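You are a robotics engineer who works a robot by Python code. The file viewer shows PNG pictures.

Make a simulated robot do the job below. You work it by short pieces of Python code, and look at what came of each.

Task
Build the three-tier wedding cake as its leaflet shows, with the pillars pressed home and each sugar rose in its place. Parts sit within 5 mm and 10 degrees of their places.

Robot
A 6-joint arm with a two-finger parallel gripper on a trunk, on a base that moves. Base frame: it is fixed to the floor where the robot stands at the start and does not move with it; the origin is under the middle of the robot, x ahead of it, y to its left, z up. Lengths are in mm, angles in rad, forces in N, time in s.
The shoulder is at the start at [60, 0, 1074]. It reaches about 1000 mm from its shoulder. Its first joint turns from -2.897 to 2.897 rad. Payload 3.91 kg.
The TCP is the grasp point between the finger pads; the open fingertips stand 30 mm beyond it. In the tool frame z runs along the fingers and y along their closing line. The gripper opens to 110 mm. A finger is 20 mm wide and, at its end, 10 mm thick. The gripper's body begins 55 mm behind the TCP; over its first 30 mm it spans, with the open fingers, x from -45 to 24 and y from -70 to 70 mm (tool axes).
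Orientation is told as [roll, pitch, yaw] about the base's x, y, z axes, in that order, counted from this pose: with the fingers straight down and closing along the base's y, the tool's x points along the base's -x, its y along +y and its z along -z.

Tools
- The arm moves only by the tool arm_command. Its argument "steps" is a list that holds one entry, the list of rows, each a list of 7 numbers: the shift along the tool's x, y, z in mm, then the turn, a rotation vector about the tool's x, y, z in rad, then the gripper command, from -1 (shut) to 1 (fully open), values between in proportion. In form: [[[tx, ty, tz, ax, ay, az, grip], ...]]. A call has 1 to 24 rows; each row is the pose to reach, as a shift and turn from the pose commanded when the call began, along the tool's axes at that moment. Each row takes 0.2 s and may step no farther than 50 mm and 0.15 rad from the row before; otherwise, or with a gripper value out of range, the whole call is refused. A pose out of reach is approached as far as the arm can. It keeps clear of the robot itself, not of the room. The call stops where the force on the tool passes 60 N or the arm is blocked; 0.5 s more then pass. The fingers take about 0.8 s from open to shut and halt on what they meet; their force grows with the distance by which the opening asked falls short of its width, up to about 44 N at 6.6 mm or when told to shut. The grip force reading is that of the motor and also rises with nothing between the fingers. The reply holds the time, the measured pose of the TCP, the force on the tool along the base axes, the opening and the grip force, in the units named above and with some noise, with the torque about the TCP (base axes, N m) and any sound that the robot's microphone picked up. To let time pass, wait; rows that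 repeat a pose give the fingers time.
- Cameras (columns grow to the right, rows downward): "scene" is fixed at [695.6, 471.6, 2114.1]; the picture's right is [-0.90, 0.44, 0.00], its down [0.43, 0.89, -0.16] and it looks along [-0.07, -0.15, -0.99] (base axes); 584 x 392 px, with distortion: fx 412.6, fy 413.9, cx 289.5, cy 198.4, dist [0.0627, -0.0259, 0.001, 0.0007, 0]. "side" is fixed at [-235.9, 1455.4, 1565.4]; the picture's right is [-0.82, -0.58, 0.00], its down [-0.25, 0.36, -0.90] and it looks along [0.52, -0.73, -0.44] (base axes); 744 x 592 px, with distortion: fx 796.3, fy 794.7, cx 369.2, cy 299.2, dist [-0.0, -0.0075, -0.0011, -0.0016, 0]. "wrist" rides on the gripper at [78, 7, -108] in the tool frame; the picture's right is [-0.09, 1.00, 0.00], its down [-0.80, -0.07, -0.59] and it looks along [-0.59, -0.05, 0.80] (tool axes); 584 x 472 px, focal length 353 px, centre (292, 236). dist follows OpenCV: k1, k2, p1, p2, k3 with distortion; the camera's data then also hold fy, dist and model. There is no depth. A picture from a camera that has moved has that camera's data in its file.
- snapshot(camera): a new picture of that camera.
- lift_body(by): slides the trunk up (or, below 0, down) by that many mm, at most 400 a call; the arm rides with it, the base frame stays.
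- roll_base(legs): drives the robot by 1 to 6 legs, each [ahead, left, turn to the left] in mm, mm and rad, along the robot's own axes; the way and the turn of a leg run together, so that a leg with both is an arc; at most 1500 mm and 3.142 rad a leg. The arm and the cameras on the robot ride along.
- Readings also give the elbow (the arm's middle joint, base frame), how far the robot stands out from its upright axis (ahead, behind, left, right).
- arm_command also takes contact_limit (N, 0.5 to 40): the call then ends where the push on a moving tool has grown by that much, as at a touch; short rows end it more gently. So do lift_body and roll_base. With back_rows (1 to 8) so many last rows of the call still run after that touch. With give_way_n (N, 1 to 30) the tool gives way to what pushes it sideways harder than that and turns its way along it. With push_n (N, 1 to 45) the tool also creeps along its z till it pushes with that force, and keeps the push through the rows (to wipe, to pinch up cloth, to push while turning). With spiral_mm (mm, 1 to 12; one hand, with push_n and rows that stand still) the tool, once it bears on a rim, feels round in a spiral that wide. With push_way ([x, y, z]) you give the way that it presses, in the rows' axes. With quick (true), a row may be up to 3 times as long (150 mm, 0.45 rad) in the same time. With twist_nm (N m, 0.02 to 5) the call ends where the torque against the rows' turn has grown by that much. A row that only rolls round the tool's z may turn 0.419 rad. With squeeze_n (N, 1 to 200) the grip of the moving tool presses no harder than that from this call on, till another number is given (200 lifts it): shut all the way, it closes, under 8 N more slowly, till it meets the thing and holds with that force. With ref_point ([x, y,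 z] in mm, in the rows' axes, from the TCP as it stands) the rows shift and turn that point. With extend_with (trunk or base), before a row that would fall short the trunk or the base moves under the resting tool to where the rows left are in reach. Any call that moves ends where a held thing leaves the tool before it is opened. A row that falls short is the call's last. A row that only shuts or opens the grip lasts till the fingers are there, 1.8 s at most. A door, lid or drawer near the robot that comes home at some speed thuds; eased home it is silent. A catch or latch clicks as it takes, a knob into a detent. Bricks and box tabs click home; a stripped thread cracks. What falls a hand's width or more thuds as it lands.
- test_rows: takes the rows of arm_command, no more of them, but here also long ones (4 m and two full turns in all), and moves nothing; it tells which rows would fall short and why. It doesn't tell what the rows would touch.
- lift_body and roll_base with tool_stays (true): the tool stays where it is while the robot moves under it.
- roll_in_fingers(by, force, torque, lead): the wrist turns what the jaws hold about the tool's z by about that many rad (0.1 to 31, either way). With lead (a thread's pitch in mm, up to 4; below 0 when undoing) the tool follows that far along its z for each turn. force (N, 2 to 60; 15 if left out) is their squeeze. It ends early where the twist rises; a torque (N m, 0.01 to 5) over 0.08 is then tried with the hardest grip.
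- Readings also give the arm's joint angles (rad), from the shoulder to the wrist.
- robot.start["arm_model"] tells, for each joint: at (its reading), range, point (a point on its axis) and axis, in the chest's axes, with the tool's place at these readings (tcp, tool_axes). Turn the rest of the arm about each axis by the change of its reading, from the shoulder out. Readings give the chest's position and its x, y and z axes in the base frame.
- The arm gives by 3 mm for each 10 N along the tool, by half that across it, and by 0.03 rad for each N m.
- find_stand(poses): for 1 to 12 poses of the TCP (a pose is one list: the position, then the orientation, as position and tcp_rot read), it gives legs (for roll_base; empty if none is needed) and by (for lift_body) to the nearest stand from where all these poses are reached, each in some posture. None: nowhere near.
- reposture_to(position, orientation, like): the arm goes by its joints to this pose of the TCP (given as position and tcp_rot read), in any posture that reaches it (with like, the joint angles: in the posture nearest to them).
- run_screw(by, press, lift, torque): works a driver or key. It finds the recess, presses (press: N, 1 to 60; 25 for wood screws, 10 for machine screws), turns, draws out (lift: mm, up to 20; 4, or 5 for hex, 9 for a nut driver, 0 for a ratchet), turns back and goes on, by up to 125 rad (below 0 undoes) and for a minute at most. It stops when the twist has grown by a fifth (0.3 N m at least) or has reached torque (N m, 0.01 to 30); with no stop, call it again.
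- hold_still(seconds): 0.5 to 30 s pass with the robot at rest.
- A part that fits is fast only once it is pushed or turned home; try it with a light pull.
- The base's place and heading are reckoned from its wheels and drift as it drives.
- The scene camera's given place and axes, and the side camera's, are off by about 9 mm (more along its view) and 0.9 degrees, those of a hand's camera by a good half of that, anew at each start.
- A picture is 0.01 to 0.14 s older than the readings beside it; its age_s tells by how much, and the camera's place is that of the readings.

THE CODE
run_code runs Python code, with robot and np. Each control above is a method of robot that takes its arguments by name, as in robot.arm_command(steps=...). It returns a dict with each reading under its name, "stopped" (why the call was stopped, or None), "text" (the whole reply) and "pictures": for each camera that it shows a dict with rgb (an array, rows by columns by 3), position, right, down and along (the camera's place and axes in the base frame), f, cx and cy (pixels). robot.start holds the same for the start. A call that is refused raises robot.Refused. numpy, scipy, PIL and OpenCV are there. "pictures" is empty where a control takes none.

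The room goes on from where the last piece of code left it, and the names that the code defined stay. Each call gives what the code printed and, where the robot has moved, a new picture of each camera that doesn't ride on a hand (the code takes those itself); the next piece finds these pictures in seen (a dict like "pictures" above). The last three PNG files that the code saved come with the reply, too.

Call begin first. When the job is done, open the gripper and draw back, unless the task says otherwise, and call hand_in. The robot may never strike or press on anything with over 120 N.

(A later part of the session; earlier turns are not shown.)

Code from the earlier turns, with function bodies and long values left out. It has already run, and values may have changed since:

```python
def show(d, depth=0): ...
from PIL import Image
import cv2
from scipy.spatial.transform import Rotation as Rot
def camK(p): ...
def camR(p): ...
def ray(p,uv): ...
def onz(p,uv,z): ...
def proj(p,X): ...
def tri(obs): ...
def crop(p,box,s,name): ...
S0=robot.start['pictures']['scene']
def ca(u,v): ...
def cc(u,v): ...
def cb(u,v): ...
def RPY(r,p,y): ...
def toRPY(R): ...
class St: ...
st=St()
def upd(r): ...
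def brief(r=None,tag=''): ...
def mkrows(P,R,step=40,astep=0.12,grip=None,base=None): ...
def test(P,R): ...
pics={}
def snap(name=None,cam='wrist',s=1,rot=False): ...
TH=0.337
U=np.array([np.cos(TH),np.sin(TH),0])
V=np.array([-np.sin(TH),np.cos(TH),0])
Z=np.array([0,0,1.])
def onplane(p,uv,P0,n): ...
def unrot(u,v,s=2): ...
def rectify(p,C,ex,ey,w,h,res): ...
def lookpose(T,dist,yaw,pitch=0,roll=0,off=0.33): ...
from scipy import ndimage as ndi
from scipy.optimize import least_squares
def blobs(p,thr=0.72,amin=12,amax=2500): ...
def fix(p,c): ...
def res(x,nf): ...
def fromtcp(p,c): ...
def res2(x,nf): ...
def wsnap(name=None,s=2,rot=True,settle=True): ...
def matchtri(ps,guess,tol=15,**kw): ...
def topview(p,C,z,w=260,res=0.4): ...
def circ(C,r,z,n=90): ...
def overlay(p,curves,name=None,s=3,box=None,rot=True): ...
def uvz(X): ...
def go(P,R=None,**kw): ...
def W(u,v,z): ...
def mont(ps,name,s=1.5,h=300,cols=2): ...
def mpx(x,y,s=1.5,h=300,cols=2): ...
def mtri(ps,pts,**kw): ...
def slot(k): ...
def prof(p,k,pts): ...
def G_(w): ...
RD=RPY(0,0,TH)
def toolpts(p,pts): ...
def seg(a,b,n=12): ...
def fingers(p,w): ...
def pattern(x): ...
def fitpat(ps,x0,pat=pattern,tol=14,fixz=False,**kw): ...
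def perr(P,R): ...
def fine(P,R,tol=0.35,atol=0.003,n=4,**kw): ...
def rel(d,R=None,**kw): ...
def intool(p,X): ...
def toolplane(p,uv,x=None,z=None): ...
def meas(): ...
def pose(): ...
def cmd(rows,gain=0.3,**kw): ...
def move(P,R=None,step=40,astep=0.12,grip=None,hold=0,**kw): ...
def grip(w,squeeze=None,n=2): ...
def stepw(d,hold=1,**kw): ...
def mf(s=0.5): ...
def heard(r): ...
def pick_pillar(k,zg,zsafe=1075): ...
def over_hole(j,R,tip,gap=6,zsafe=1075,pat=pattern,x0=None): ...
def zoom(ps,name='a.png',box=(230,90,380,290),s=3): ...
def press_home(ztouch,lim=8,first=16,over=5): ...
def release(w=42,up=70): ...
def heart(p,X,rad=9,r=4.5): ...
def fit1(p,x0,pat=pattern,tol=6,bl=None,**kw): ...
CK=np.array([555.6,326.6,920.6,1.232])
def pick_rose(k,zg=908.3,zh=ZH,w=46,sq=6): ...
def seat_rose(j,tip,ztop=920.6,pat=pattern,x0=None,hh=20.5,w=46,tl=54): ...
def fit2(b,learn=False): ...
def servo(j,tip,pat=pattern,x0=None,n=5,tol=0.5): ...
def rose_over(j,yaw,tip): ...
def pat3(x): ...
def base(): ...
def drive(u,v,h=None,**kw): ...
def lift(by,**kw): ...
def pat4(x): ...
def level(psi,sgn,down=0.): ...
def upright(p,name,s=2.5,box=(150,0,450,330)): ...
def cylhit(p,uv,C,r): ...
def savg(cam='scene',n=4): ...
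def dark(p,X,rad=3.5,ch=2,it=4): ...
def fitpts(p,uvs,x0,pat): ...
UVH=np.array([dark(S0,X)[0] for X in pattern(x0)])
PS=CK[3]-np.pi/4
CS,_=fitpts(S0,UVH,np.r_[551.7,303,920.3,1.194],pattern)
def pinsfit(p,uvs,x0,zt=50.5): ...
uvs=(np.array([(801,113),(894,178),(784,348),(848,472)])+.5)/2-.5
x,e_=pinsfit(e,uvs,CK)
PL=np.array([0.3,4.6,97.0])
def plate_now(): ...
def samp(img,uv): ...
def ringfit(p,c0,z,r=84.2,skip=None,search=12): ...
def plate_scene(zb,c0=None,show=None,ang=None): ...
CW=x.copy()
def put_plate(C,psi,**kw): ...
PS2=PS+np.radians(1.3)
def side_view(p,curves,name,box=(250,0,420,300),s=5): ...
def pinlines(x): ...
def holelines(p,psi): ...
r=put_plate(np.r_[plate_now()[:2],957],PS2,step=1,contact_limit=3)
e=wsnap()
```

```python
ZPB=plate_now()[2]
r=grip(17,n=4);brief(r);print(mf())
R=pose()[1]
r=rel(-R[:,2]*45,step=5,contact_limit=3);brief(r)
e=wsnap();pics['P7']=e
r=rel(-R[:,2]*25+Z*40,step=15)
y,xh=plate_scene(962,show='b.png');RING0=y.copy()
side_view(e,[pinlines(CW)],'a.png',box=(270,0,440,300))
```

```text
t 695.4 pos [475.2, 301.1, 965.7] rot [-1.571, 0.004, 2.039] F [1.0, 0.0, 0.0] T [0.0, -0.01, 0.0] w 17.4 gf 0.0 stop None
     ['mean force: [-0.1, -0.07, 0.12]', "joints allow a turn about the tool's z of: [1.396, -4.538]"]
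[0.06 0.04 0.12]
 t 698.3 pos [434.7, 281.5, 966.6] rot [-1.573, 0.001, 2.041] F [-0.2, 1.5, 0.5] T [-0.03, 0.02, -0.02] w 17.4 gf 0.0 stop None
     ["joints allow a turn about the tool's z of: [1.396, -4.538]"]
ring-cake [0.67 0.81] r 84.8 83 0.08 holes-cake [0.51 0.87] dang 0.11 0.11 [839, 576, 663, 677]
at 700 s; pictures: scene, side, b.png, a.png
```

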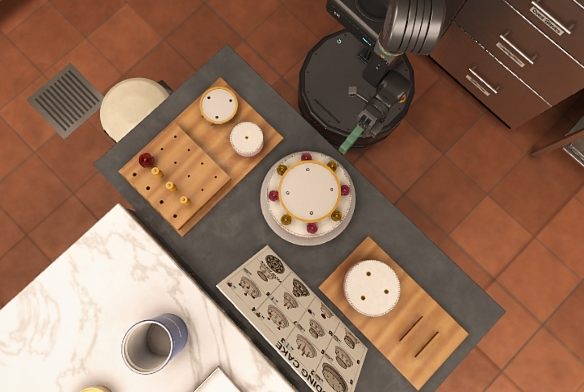

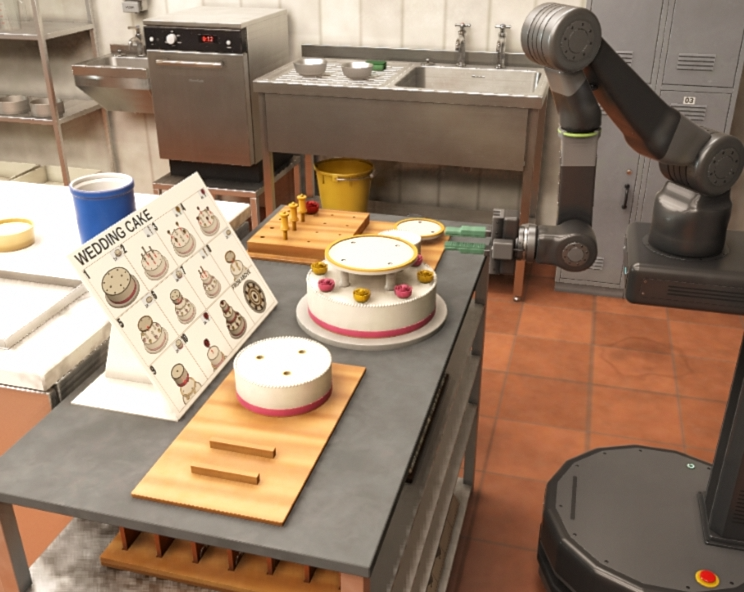

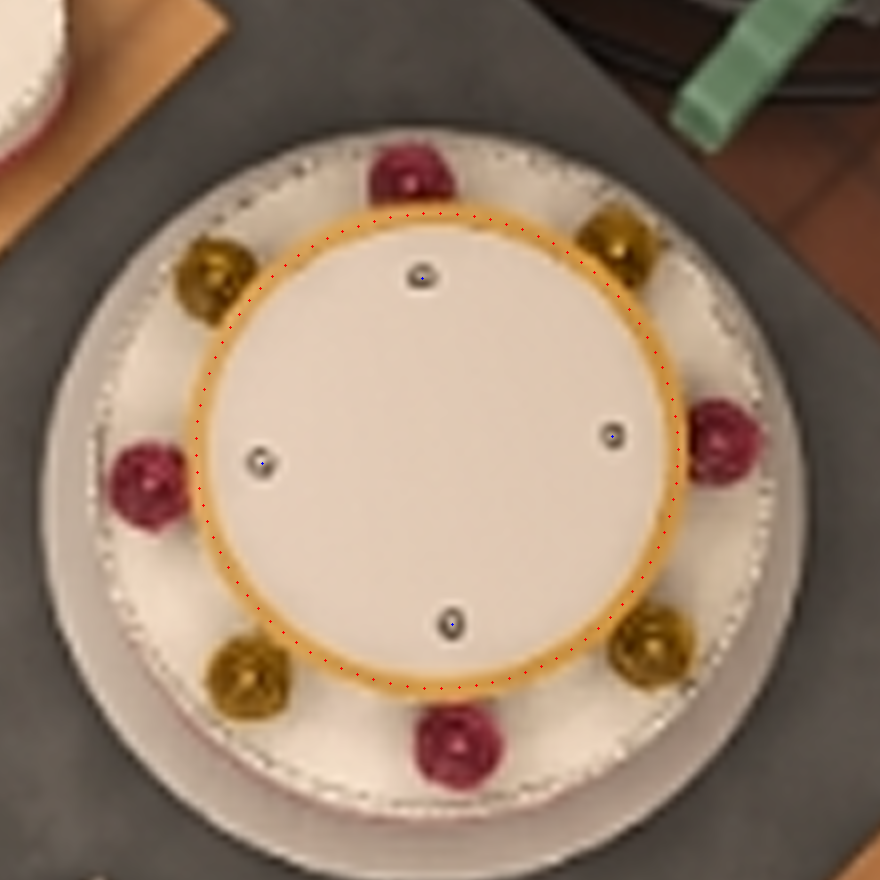

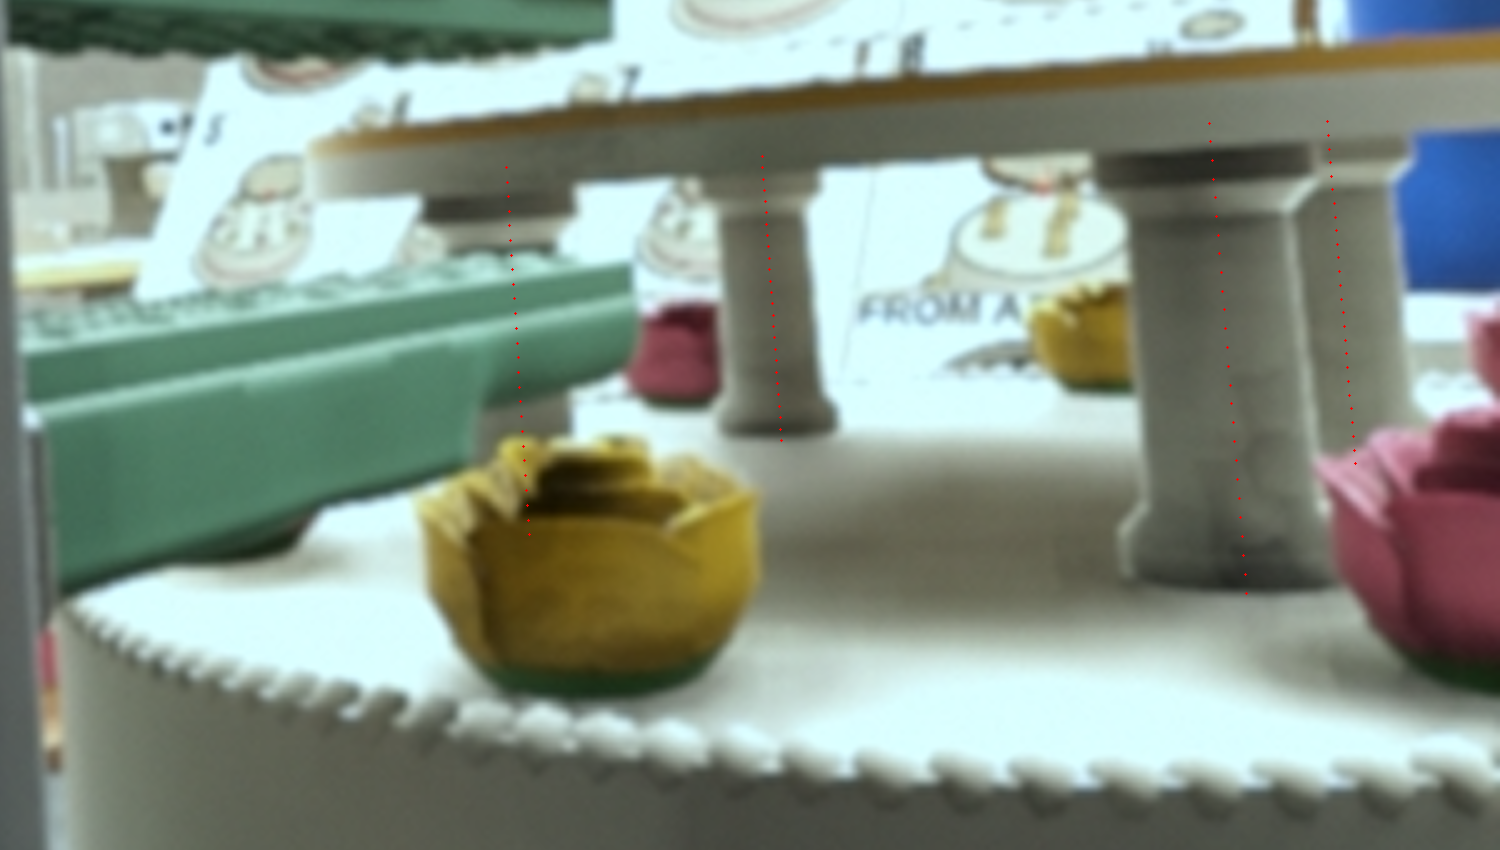

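```python
ORG=np.zeros(3)
def setframe(cx):
    global U,V,TH,ORG,RD,CK
    CK=np.array(cx,float);TH=cx[3]-(1.22348-0.337)
    U=np.array([np.cos(TH),np.sin(TH),0]);V=np.array([-np.sin(TH),np.cos(TH),0])
    ORG=np.r_[cx[:2],0]-636.3*U-117.6*V;RD=RPY(0,0,TH)
def W(u,v,z): return ORG+U*u+V*v+Z*z
def uvz(X): X=np.array(X,float)-ORG;return np.array([X@U,X@V,X[2]]).round(1)
setframe(np.r_[561.8,345,919,1.2535]);print(uvz(base()[0]),base()[1]-TH)
P=W(520,60,1130);go(P,level(TH-0.3,-1));
print(test(W(560,60,1130),RD));go(W(560,60,1130),RD,grip=1);print(st.r['joint angles'])
drive(80,20,TH)
def survey_cake(zf=968,views=((300,0.5,0.1),(300,-0.5,0.1))):
    xs=[];ps=[]
    for d,y,p in views:
        P,R=lookpose(np.r_[CK[:2],zf],d,TH+y,p,off=0.36);go(P,R);move(P,R,hold=1);q=wsnap();ps.append(q)
    return ps
cs=survey_cake();mont(cs,'a.png')
```

```text
[ -10. -163.    0.] 0.019979999999999887
every row is in reach
[-0.513, 0.654, 0.0, 1.218, -0.003, 1.267, 0.524]
base [78.8 16.4  0. ] 0.368 None []
at 714 s; pictures: scene, side, a.png
```

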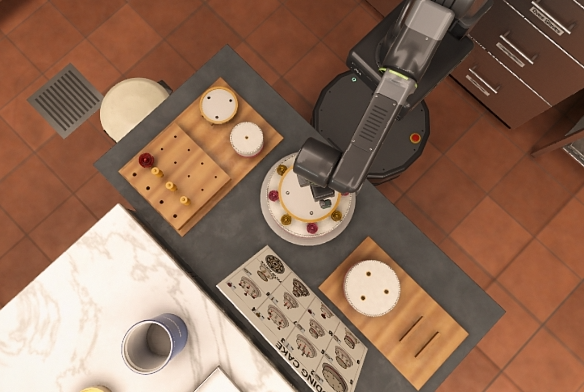

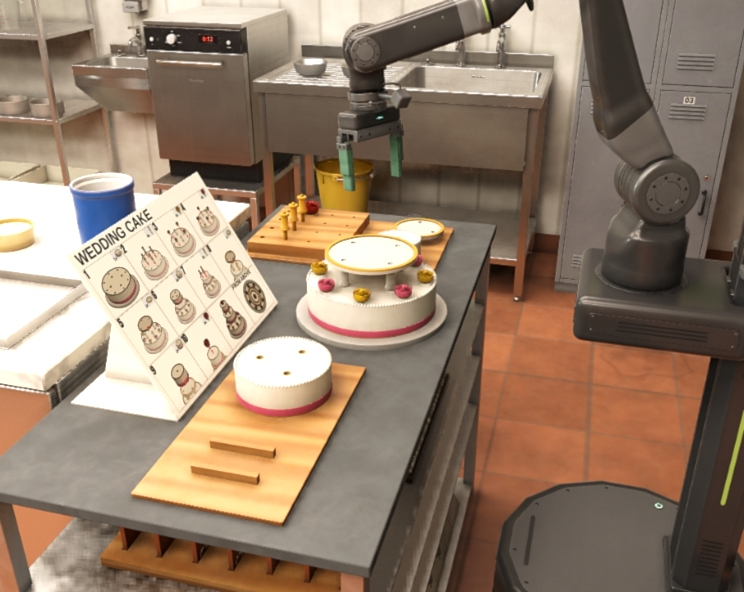

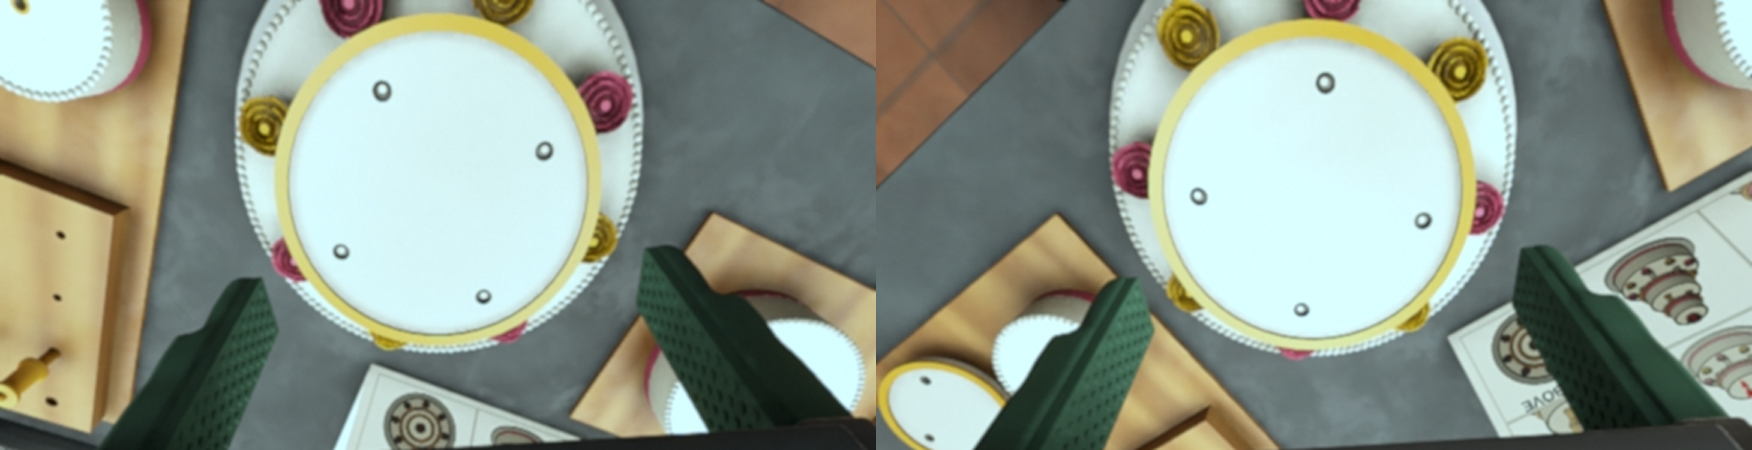

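```python
xs=[]
for p in cs:
    x,n,e_=fitpat([p],np.r_[CK[:2],968,CK[3]],pat=pat4,tol=25);print(x,np.degrees(x[3]),n,e_);xs.append(x)
PX=np.mean(xs,0);setframe(np.r_[PX[:2],PX[2]-49,PX[3]]);print('base',uvz(base()[0]))
MTG=np.r_[W(694.8,436,906.5),TH+np.radians(0.9)]
ms=[]
for T_,d,y,p in [(W(690,436,906),270,0.0,0),(W(500,436,845),330,0,0.1)]:
    P,R=lookpose(T_,d,TH+y,p);print(uvz(P));go(P+Z*60,R);go(P,R);move(P,R,hold=1);ms.append(wsnap())
x,n,e_=fitpat(ms[:1],MTG,pat=pat3);print(uvz(x[:3]),np.degrees(x[3]-TH),n,e_);MX=x
mont(ms,'a.png')
```

```text
[562.19354024 343.14600037 971.80429721   1.25407161] 71.85301041008772 4 0.06141989355354502
[562.35726713 342.38095829 972.15787811   1.2575005 ] 72.0494711830713 4 0.05710386930660284
base [79. 20.  0.]
[ 680.5  439.8 1053.4]
[ 491.6  442.2 1051.1]
[693.1 437.  906.6] 1.0757080940809989 3 0.059158953176678554
at 722 s; pictures: scene, side, a.png
```

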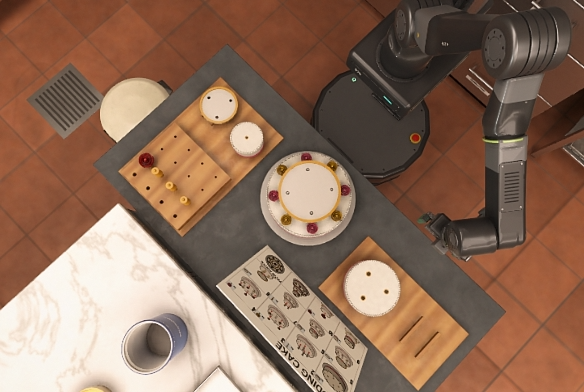

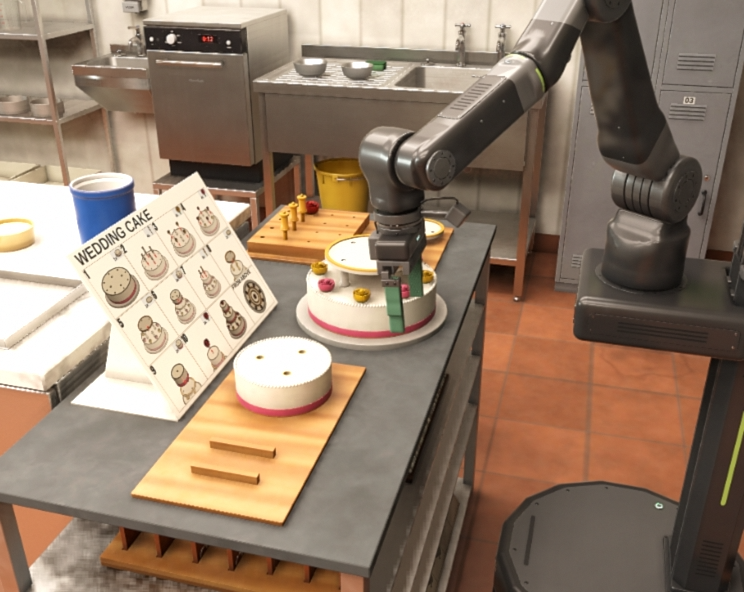

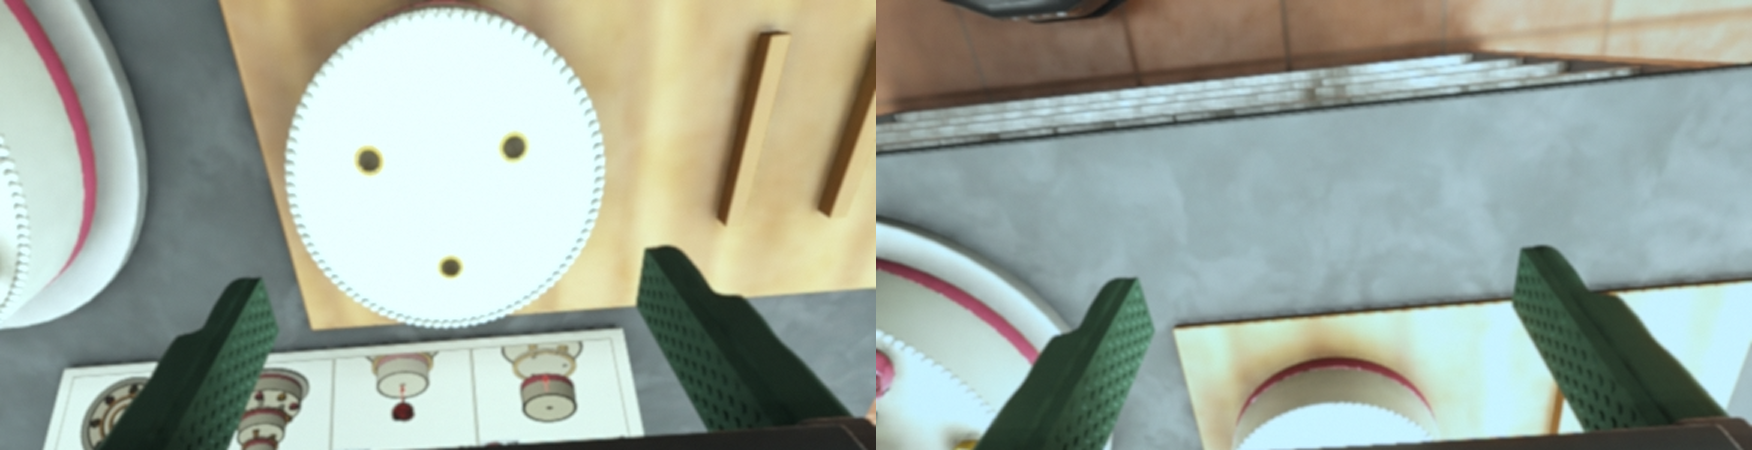

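```python
print('edge',[uvz(onz(ms[1],mpx(*q)[1],843)) for q in [(900,152),(1300,113),(1700,71)]],'board',[uvz(onz(ms[1],mpx(*q)[1],843)) for q in [(1176,324),(1400,308),(1740,281)]])
print('leaflet',[uvz(onz(ms[0],mpx(*q)[1],846)) for q in [(63,368),(622,329)]])
u0,v0,_=uvz(MX[:3])
go(W(u0+81,v0,1000),RD,grip=G_(90));grip(90,squeeze=200)
print(test(W(u0+81,v0,888),RD))
r=move(W(u0+81,v0,950),RD,step=20,hold=1);a=wsnap();x,n,e_=fitpat([a],MX,pat=pat3);print(intool(a,x[:3]).round(1),n)
r=move(W(u0+81,v0,888),RD,step=8,contact_limit=4);brief(r)
F0=mf(1)
if not r['stopped']:
    for du in (71,61,43):
        r=move(W(u0+du,v0,888),RD,step=3,contact_limit=12);f=np.array(r['force'])-F0;print(uvz(r['position']),(f@U).round(1),(f@V).round(1),f[2].round(1),r['stopped'],heard(r))
a=wsnap('T1')
```

```text
edge [array([462.7, 192.8, 843. ]), array([458.5, 430.7, 843. ]), array([453.2, 650. , 843. ])] board [array([587.4, 332.3, 843. ]), array([585.7, 488.7, 843. ]), array([581.2, 713.4, 843. ])]
leaflet [array([829.9, 134.2, 846. ]), array([823.8, 558.5, 846. ])]
every row is in reach
[82.2  0.1 43.6] 1
 t 728.9 pos [577.1, 690.1, 887.4] rot [-0.003, -0.004, 0.374] F [0.7, 1.1, 0.0] T [-0.02, -0.02, -0.01] w 89.8 gf 0.1 stop None
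     ["joints allow a turn about the tool's z of: [2.269, -3.665]"]
[764.8 436.8 888.2] 5.4 0.1 1.3 None []
[756.6 437.1 887.7] 2.6 -0.4 0.6 None []
[736.1 436.7 888.7] 3.7 -0.7 2.0 None []
at 735 s; pictures: scene, side, T1.png
```

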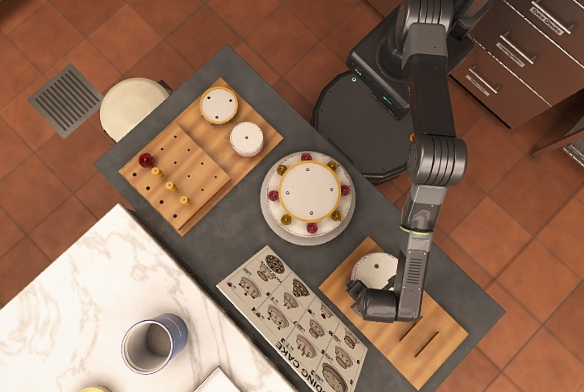

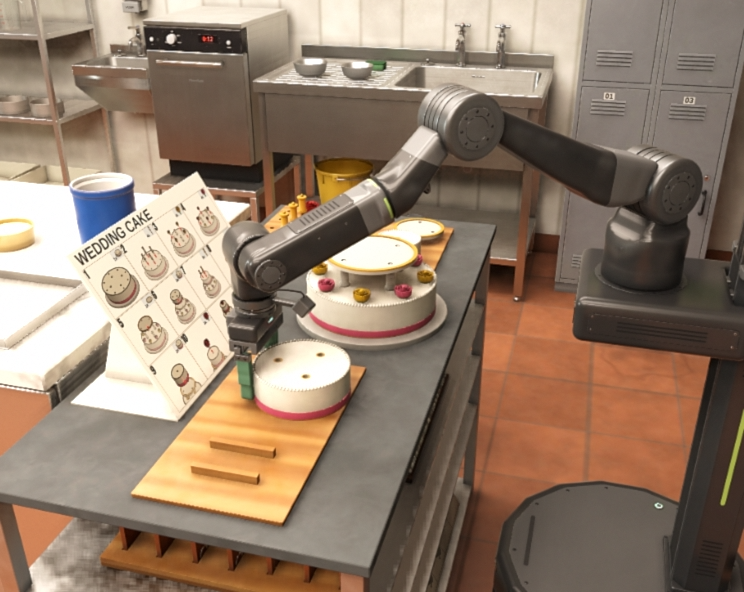

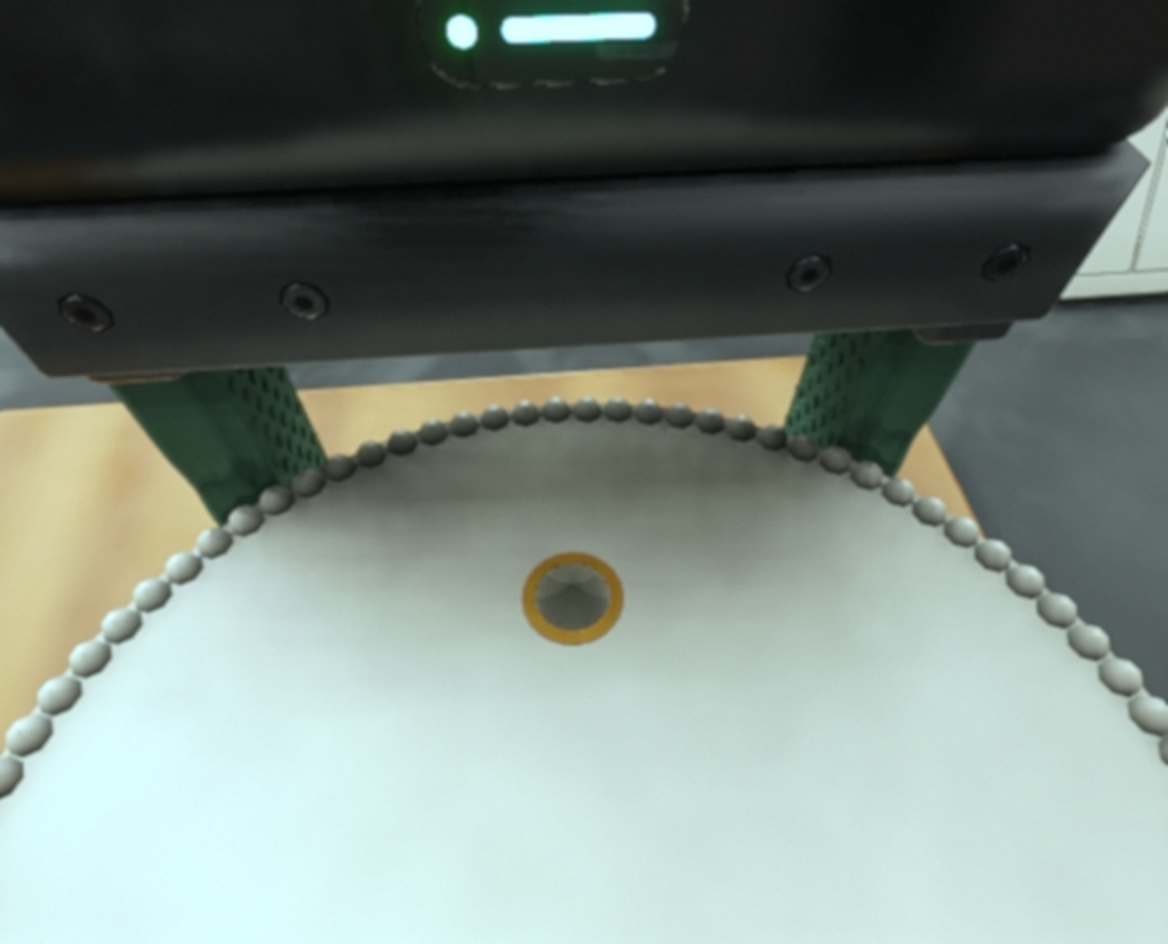

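```python
for ut in (700,670,650,630):
    r=move(W(ut,v0,888),RD,step=3,contact_limit=12);f=np.array(r['force'])-F0;print(uvz(r['position']),(f@U).round(1),(f@V).round(1),f[2].round(1),r['stopped'],heard(r))
    if r['stopped']: break
a=wsnap('T1',s=1.3)
sd=snap(cam='side');crop(sd,(240,300,480,480),4,'b.png')
```

```text
[698.5 436.3 888.5] 2.9 -0.1 1.4 None []
[669.7 437.3 888.5] 2.7 0.7 0.2 None []
[652.1 438.6 888.2] 2.4 1.2 2.8 None []
[629.4 435.9 888. ] 0.5 1.3 1.1 None []
at 744 s; pictures: scene, side, T1.png, b.png
```

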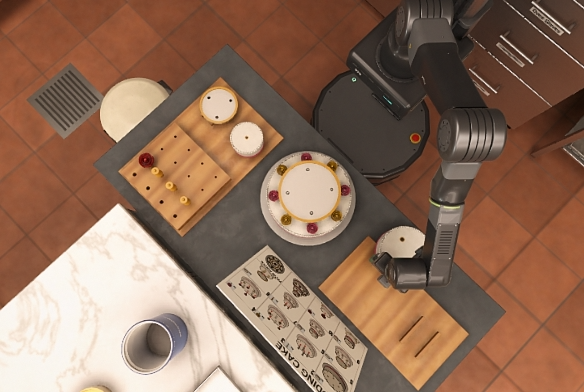

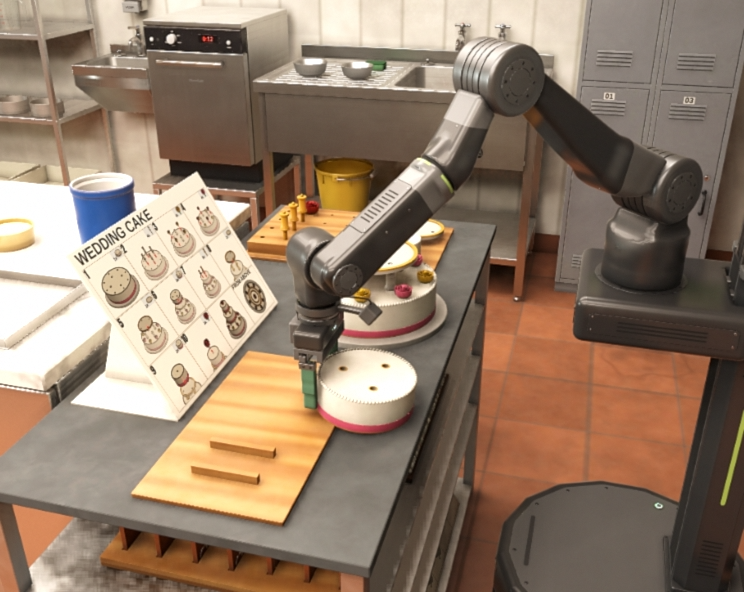

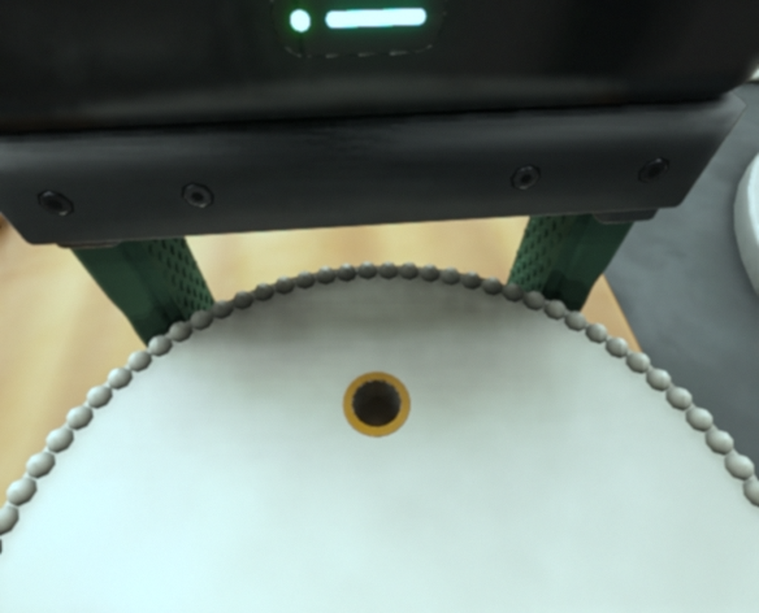

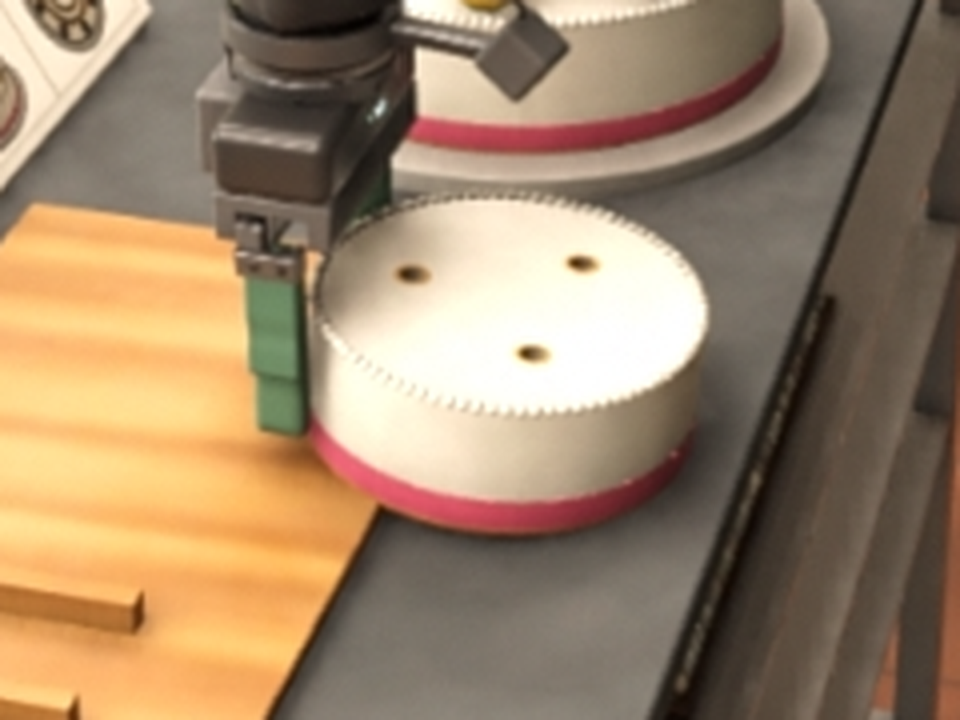

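```python
for ut in (605,590,579):
    r=move(W(ut,v0,888),RD,step=2,contact_limit=12);f=np.array(r['force'])-F0;print(uvz(r['position']),(f@U).round(1),(f@V).round(1),f[2].round(1),r['stopped'],heard(r))
    if r['stopped']: break
r=move(W(587,v0,890),RD,step=4);r=move(W(589,v0,990),RD,step=15,contact_limit=5);print(r['stopped'])
MTG=np.r_[W(504,v0,900),MX[3]];ms=[]
for T_,d,y,p in [(W(490,436,900),270,0.0,0.1),(W(490,436,900),270,-1.2,0.1)]:
    P,R=lookpose(T_,d,TH+y,p);go(P,R);move(P,R,hold=1);ms.append(wsnap())
xs=[]
for p in ms:
    x,n,e_=fitpat([p],MTG,pat=pat3);print(uvz(x[:3]),np.degrees(x[3]-TH),n,e_);xs.append(x)
MX2=np.mean(xs,0);mont(ms,'a.png')
```

```text
[606.5 436.6 889.2] 2.5 -0.9 0.4 None []
[589.8 436.6 887.1] 3.5 -0.2 2.0 None []
[578.2 436.6 888.3] 3.0 -0.3 0.7 None []
None
[502.1 435.3 901.6] 0.5712090276811843 3 0.4717834331867045
[502.3 437.3 903.3] 0.28073335054647147 3 0.3345767278798533
at 761 s; pictures: scene, side, a.png
```

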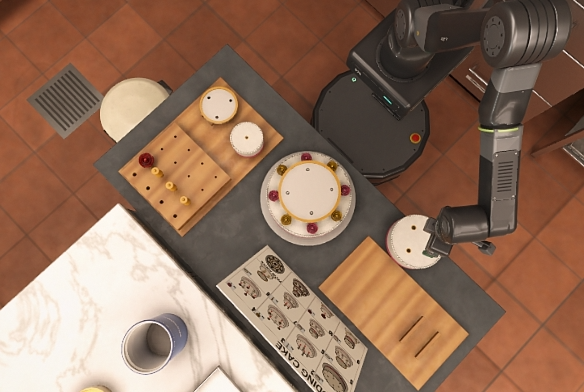

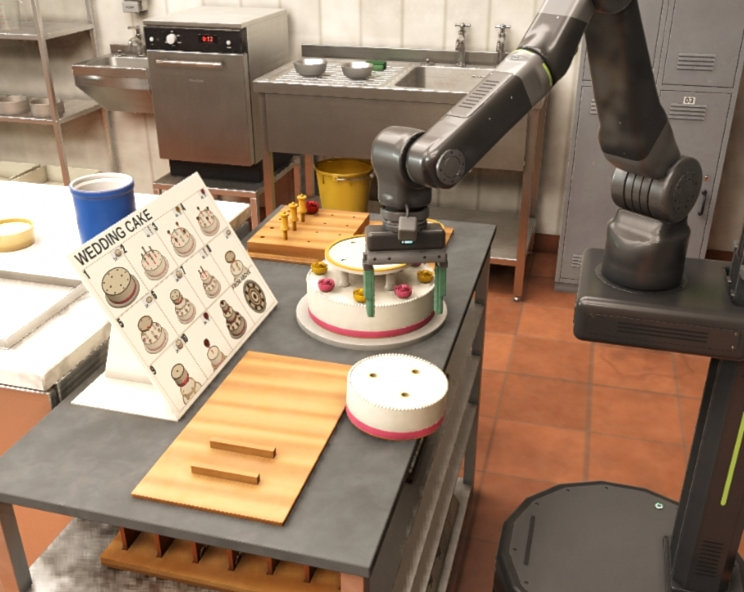

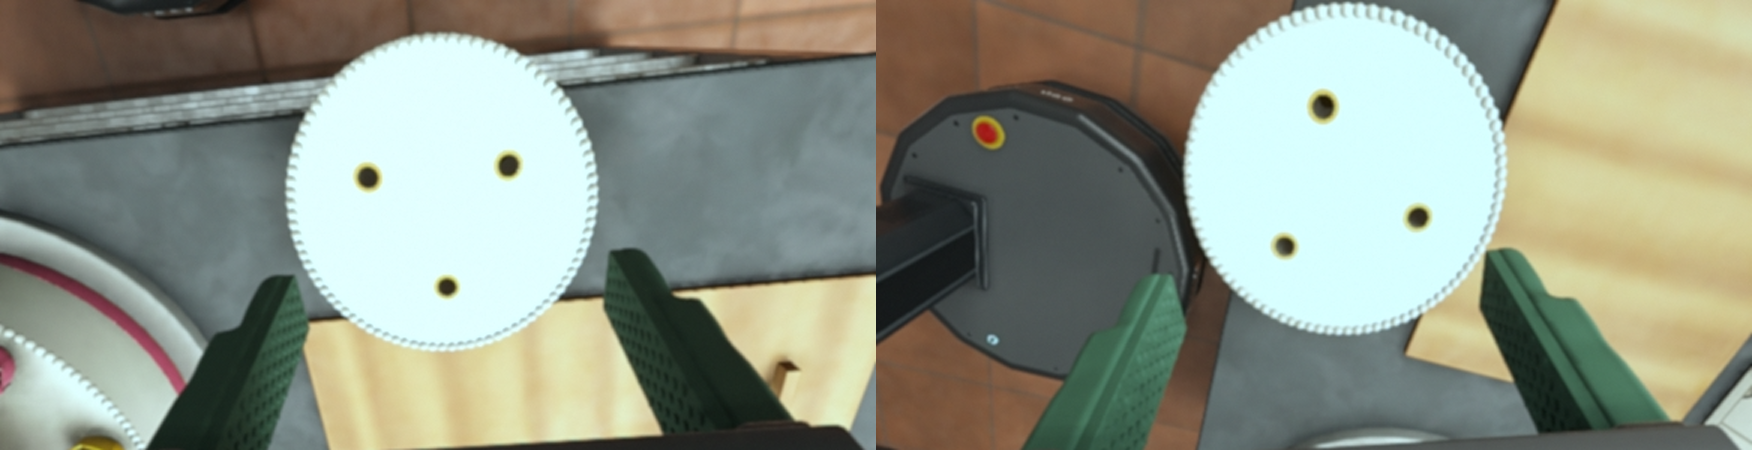

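```python
RL=level(TH,-1)
go(W(420,436,1060),RPY(0,0,TH-0.6),grip=G_(86))
print(test(W(360,436,1030),RL));go(W(360,436,1030),RL);print(st.r['joint angles'])
print(test(W(360,436,872),RL));r=go(W(360,436,872),RL,step=20,contact_limit=6);brief(r);print(st.r['joint angles'])
move(W(360,436,872),RL,hold=2);a=wsnap();pics['T2']=a
side_view(a,[circ(MX2,77.5,900,180),circ(MX2,77.5,843,180),seg(W(458.5,300,843),W(458.5,600,843),60)],'a.png',box=(150,0,450,320),s=4)
sd=savg('side');sd['rgb']=sd['rgb'].astype(np.uint8);crop(sd,(320,330,500,470),6,'b.png')
```

```text
every row is in reach
[-1.531, 1.03, 0.0, 1.953, -1.62, 1.562, 1.415]
every row is in reach
 t 775.0 pos [190.2, 540.4, 871.2] rot [-1.57, 0.001, 1.944] F [-0.9, 0.2, -0.5] T [0.0, 0.02, 0.03] w 86.1 gf 0.0 stop None
     ["joints allow a turn about the tool's z of: [1.396, -4.538]"]
[-1.527, 1.422, 0.0, 1.77, -1.621, 1.574, 1.623]
at 776 s; pictures: scene, side, a.png, b.png
```

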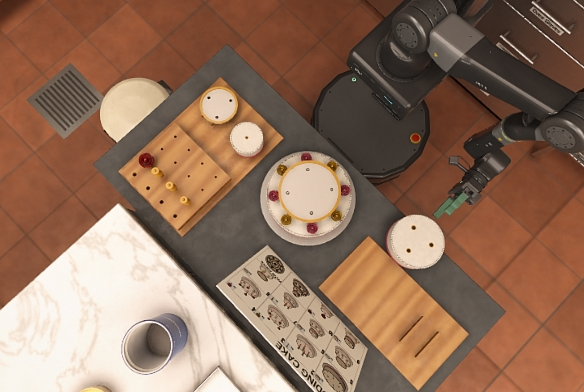

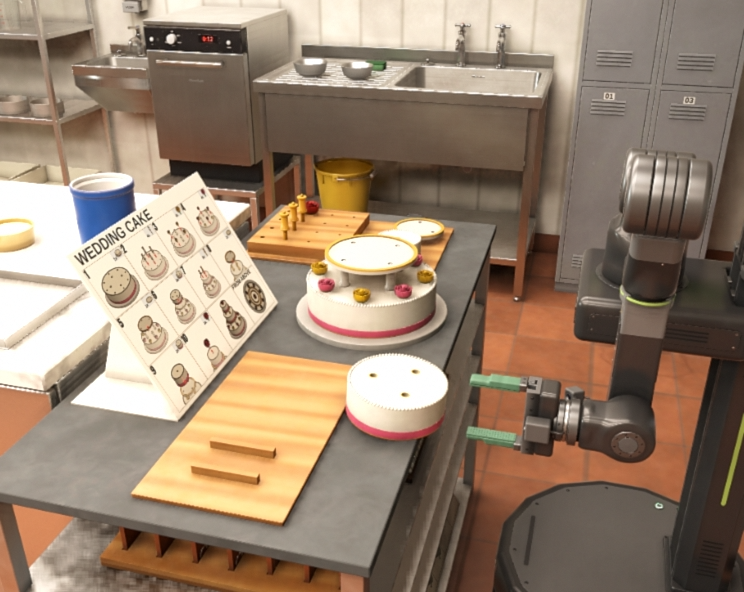

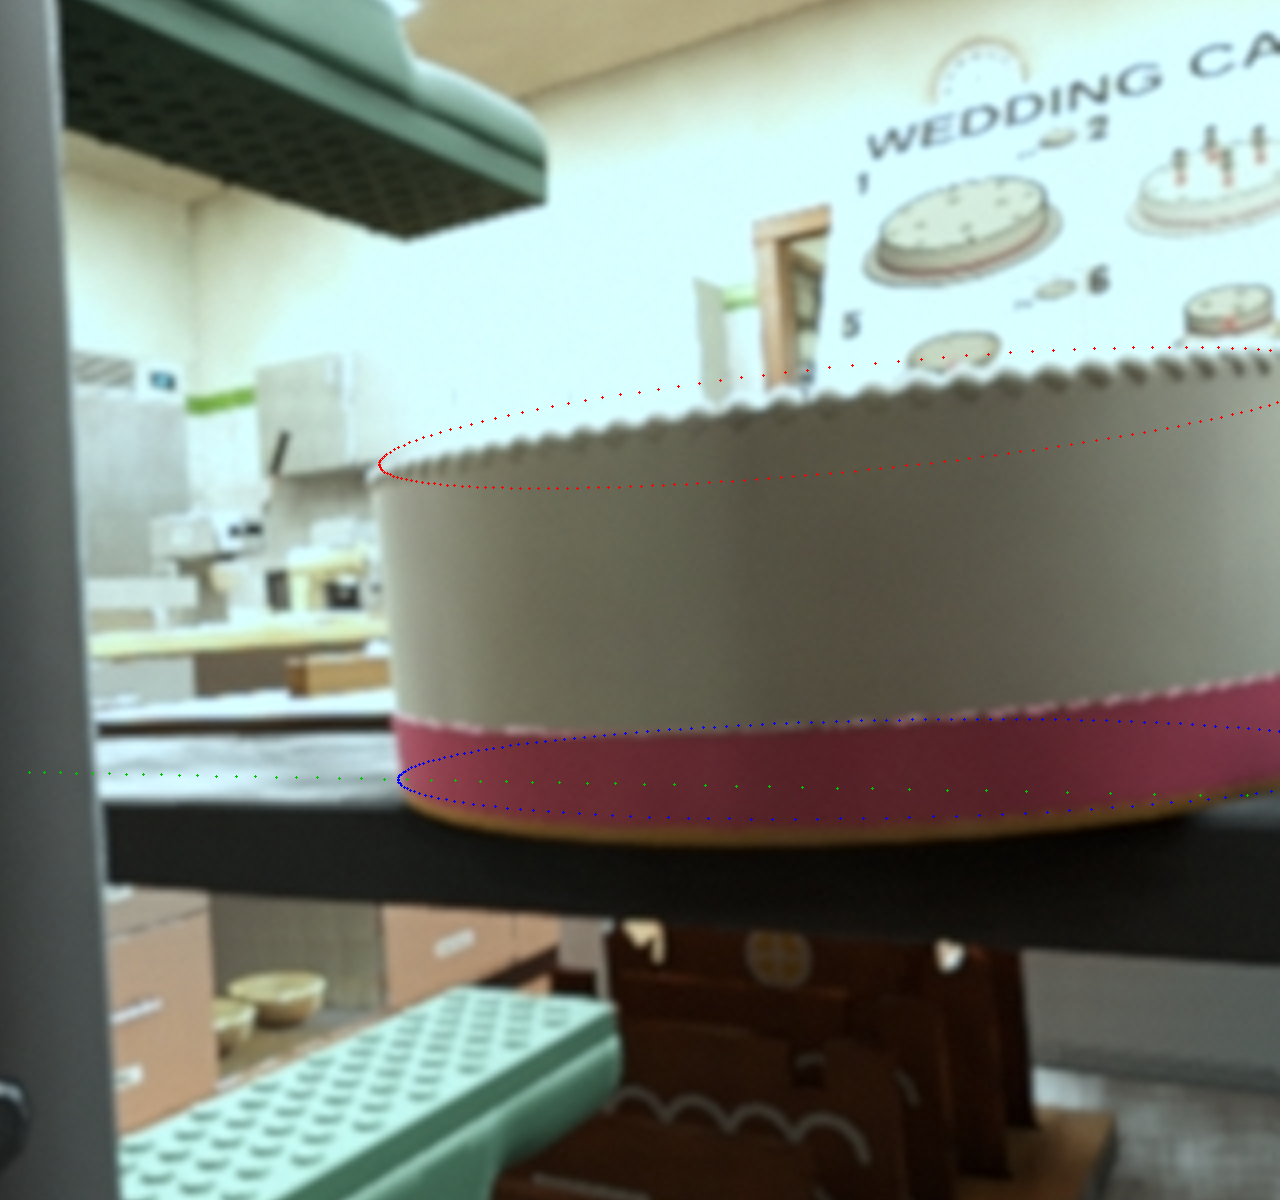

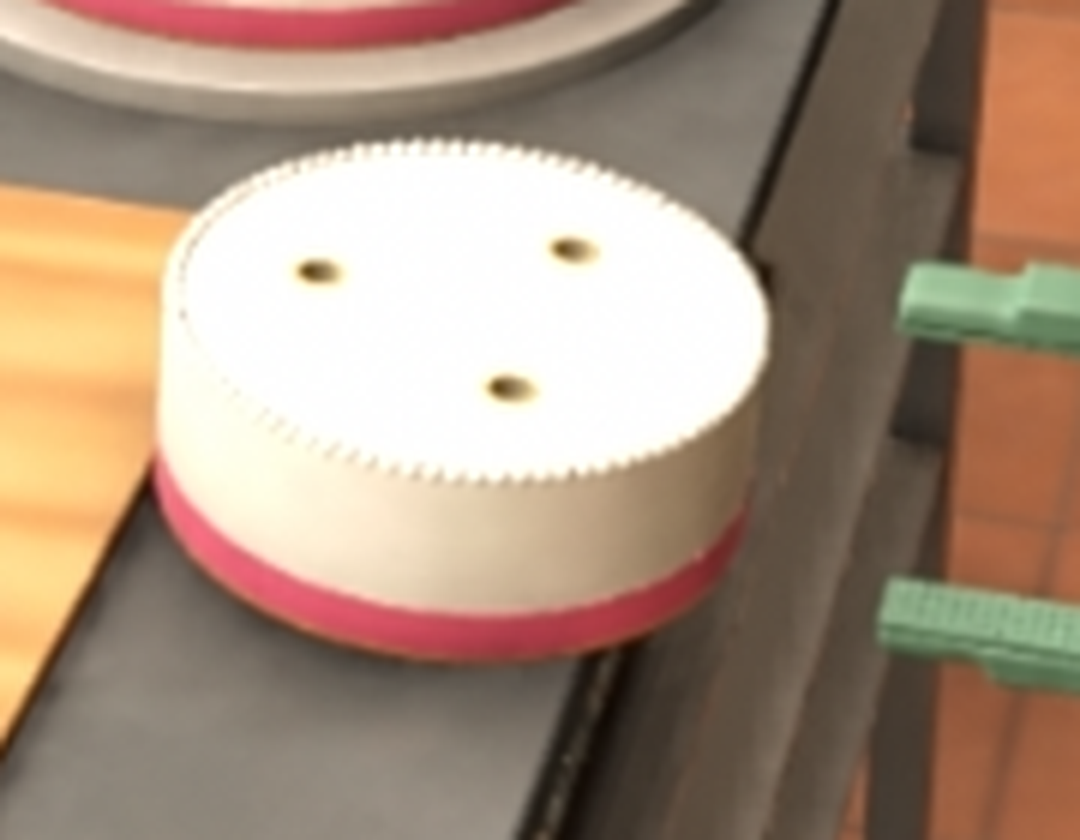

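```python
def sv(x,y,box=(150,0,450,320),s=4): return (box[0]+(y+.5)/s-.5,box[1]+((box[3]-box[1])*s-1-x+.5)/s-.5)
a=pics['T2']
print('bottom',[uvz(cylhit(a,sv(*q),MX2[:3],77)) for q in [(500,832),(600,843),(750,848),(900,843),(1050,829),(1200,807),(1275,793)]])
print('ribbon',[uvz(cylhit(a,sv(*q),MX2[:3],77.5)) for q in [(500,730),(650,734),(800,728),(1000,712),(1200,688),(1275,677)]])
print('top',[uvz(cylhit(a,sv(*q),MX2[:3],77)) for q in [(450,460),(600,435),(750,412),(900,395),(1050,380),(1200,368)]])
print('edge',[uvz(onplane(a,sv(*q),W(458.5,436,0),U)) for q in [(110,800),(380,806),(1260,822),(110,880),(700,922),(1260,962)]])
# full pose of the top from its three holes
def tiltfit(ps,x0):
    ob=[]
    for p in ps:
        for b in blobs(p):
            d=np.linalg.norm(pat3(x0)-onz(p,b[:2],x0[2]),axis=1)
            if d.min()<8: ob.append((p,d.argmin(),np.array(b[:2])))
    def f(y):
        X=(pat3(y[:4])-y[:3])@Rot.from_rotvec(y[4]*U+y[5]*V).as_matrix().T+y[:3]
        return np.concatenate([proj(p,X[j])[0]-uv for p,j,uv in ob])
    s=least_squares(f,np.r_[x0,0,0]);return uvz(s.x[:3]),np.degrees(s.x[3:]-[TH,0,0]).round(2),np.abs(s.fun).max().round(2)
for p in ms: print(tiltfit([p],MX2))
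```

```text
bottom [array([429.8, 462.6, 839.2]), array([425.6, 444.3, 839. ]), array([426.3, 423.4, 839.2]), array([431.4, 406. , 839.8]), array([440.3, 390.5, 840.8]), array([454.4, 375.9, 842. ]), array([465.4, 368.7, 842.5])]
ribbon [array([428.7, 460.9, 854.3]), array([424.7, 435.4, 854. ]), array([427.4, 416.1, 854.5]), array([436.9, 394.5, 855.5]), array([454.9, 374.9, 856.8]), array([466.3, 367.6, 857.3])]
top [array([432.4, 468.9, 895.5]), array([425.3, 440.1, 895. ]), array([427. , 419.5, 895.4]), array([433.1, 402.4, 895.7]), array([443.1, 387. , 896.3]), array([459.4, 372.3, 897.4])]
edge [array([458.5, 574.6, 837.4]), array([458.5, 504.6, 838. ]), array([458.5, 370. , 839.7]), array([458.5, 575.8, 820.5]), array([458.5, 444.7, 821.7]), array([458.5, 371.3, 822.3])]
(array([502.5, 435.3, 899.9]), array([ 0.61,  0.03, -4.07]), np.float64(0.0))
(array([502.2, 437.3, 903.3]), array([ 0.58,  1.02, -2.63]), np.float64(0.0))
at 776 s; pictures: none, as the robot has not moved
```

```python
RT=level(TH,-1,down=np.radians(-3.3))
move(W(385,436,865),RT,step=10,hold=1,grip=G_(76))
r=move(W(423.5,436,867.2),RT,step=3,contact_limit=3);brief(r)
move(pose()[0],RT,hold=1);a=wsnap();pics['T3']=a
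def tcirc(z,r=77):
    X=circ([0,0],r,z,240)@Rot.from_rotvec(np.radians(-3.3)*V).as_matrix().T;return X+W(502.3,436,900.5)
side_view(a,[tcirc(0),tcirc(-56.5),fingers(a,76)],'a.png',box=(150,0,450,320),s=4)
sd=savg('side');sd['rgb']=sd['rgb'].astype(np.uint8);crop(sd,(340,330,520,470),6,'b.png')
```

```text
t 780.6 pos [248.1, 561.4, 867.9] rot [-1.631, -0.001, 1.937] F [-0.4, 0.1, 0.1] T [0.01, -0.03, 0.02] w 75.9 gf 0.0 stop stopped in row 13: the force on the tool changed by as much as was asked; the commanded pose now lies on the row's line, as far along as the tool got
     ["joints allow a turn about the tool's z of: [1.396, -4.538]", "stopped in row 13: the force on the tool changed by as much as was asked; the commanded pose now lies on the row's line, as far along as the tool got"]
at 782 s; pictures: scene, side, a.png, b.png
```

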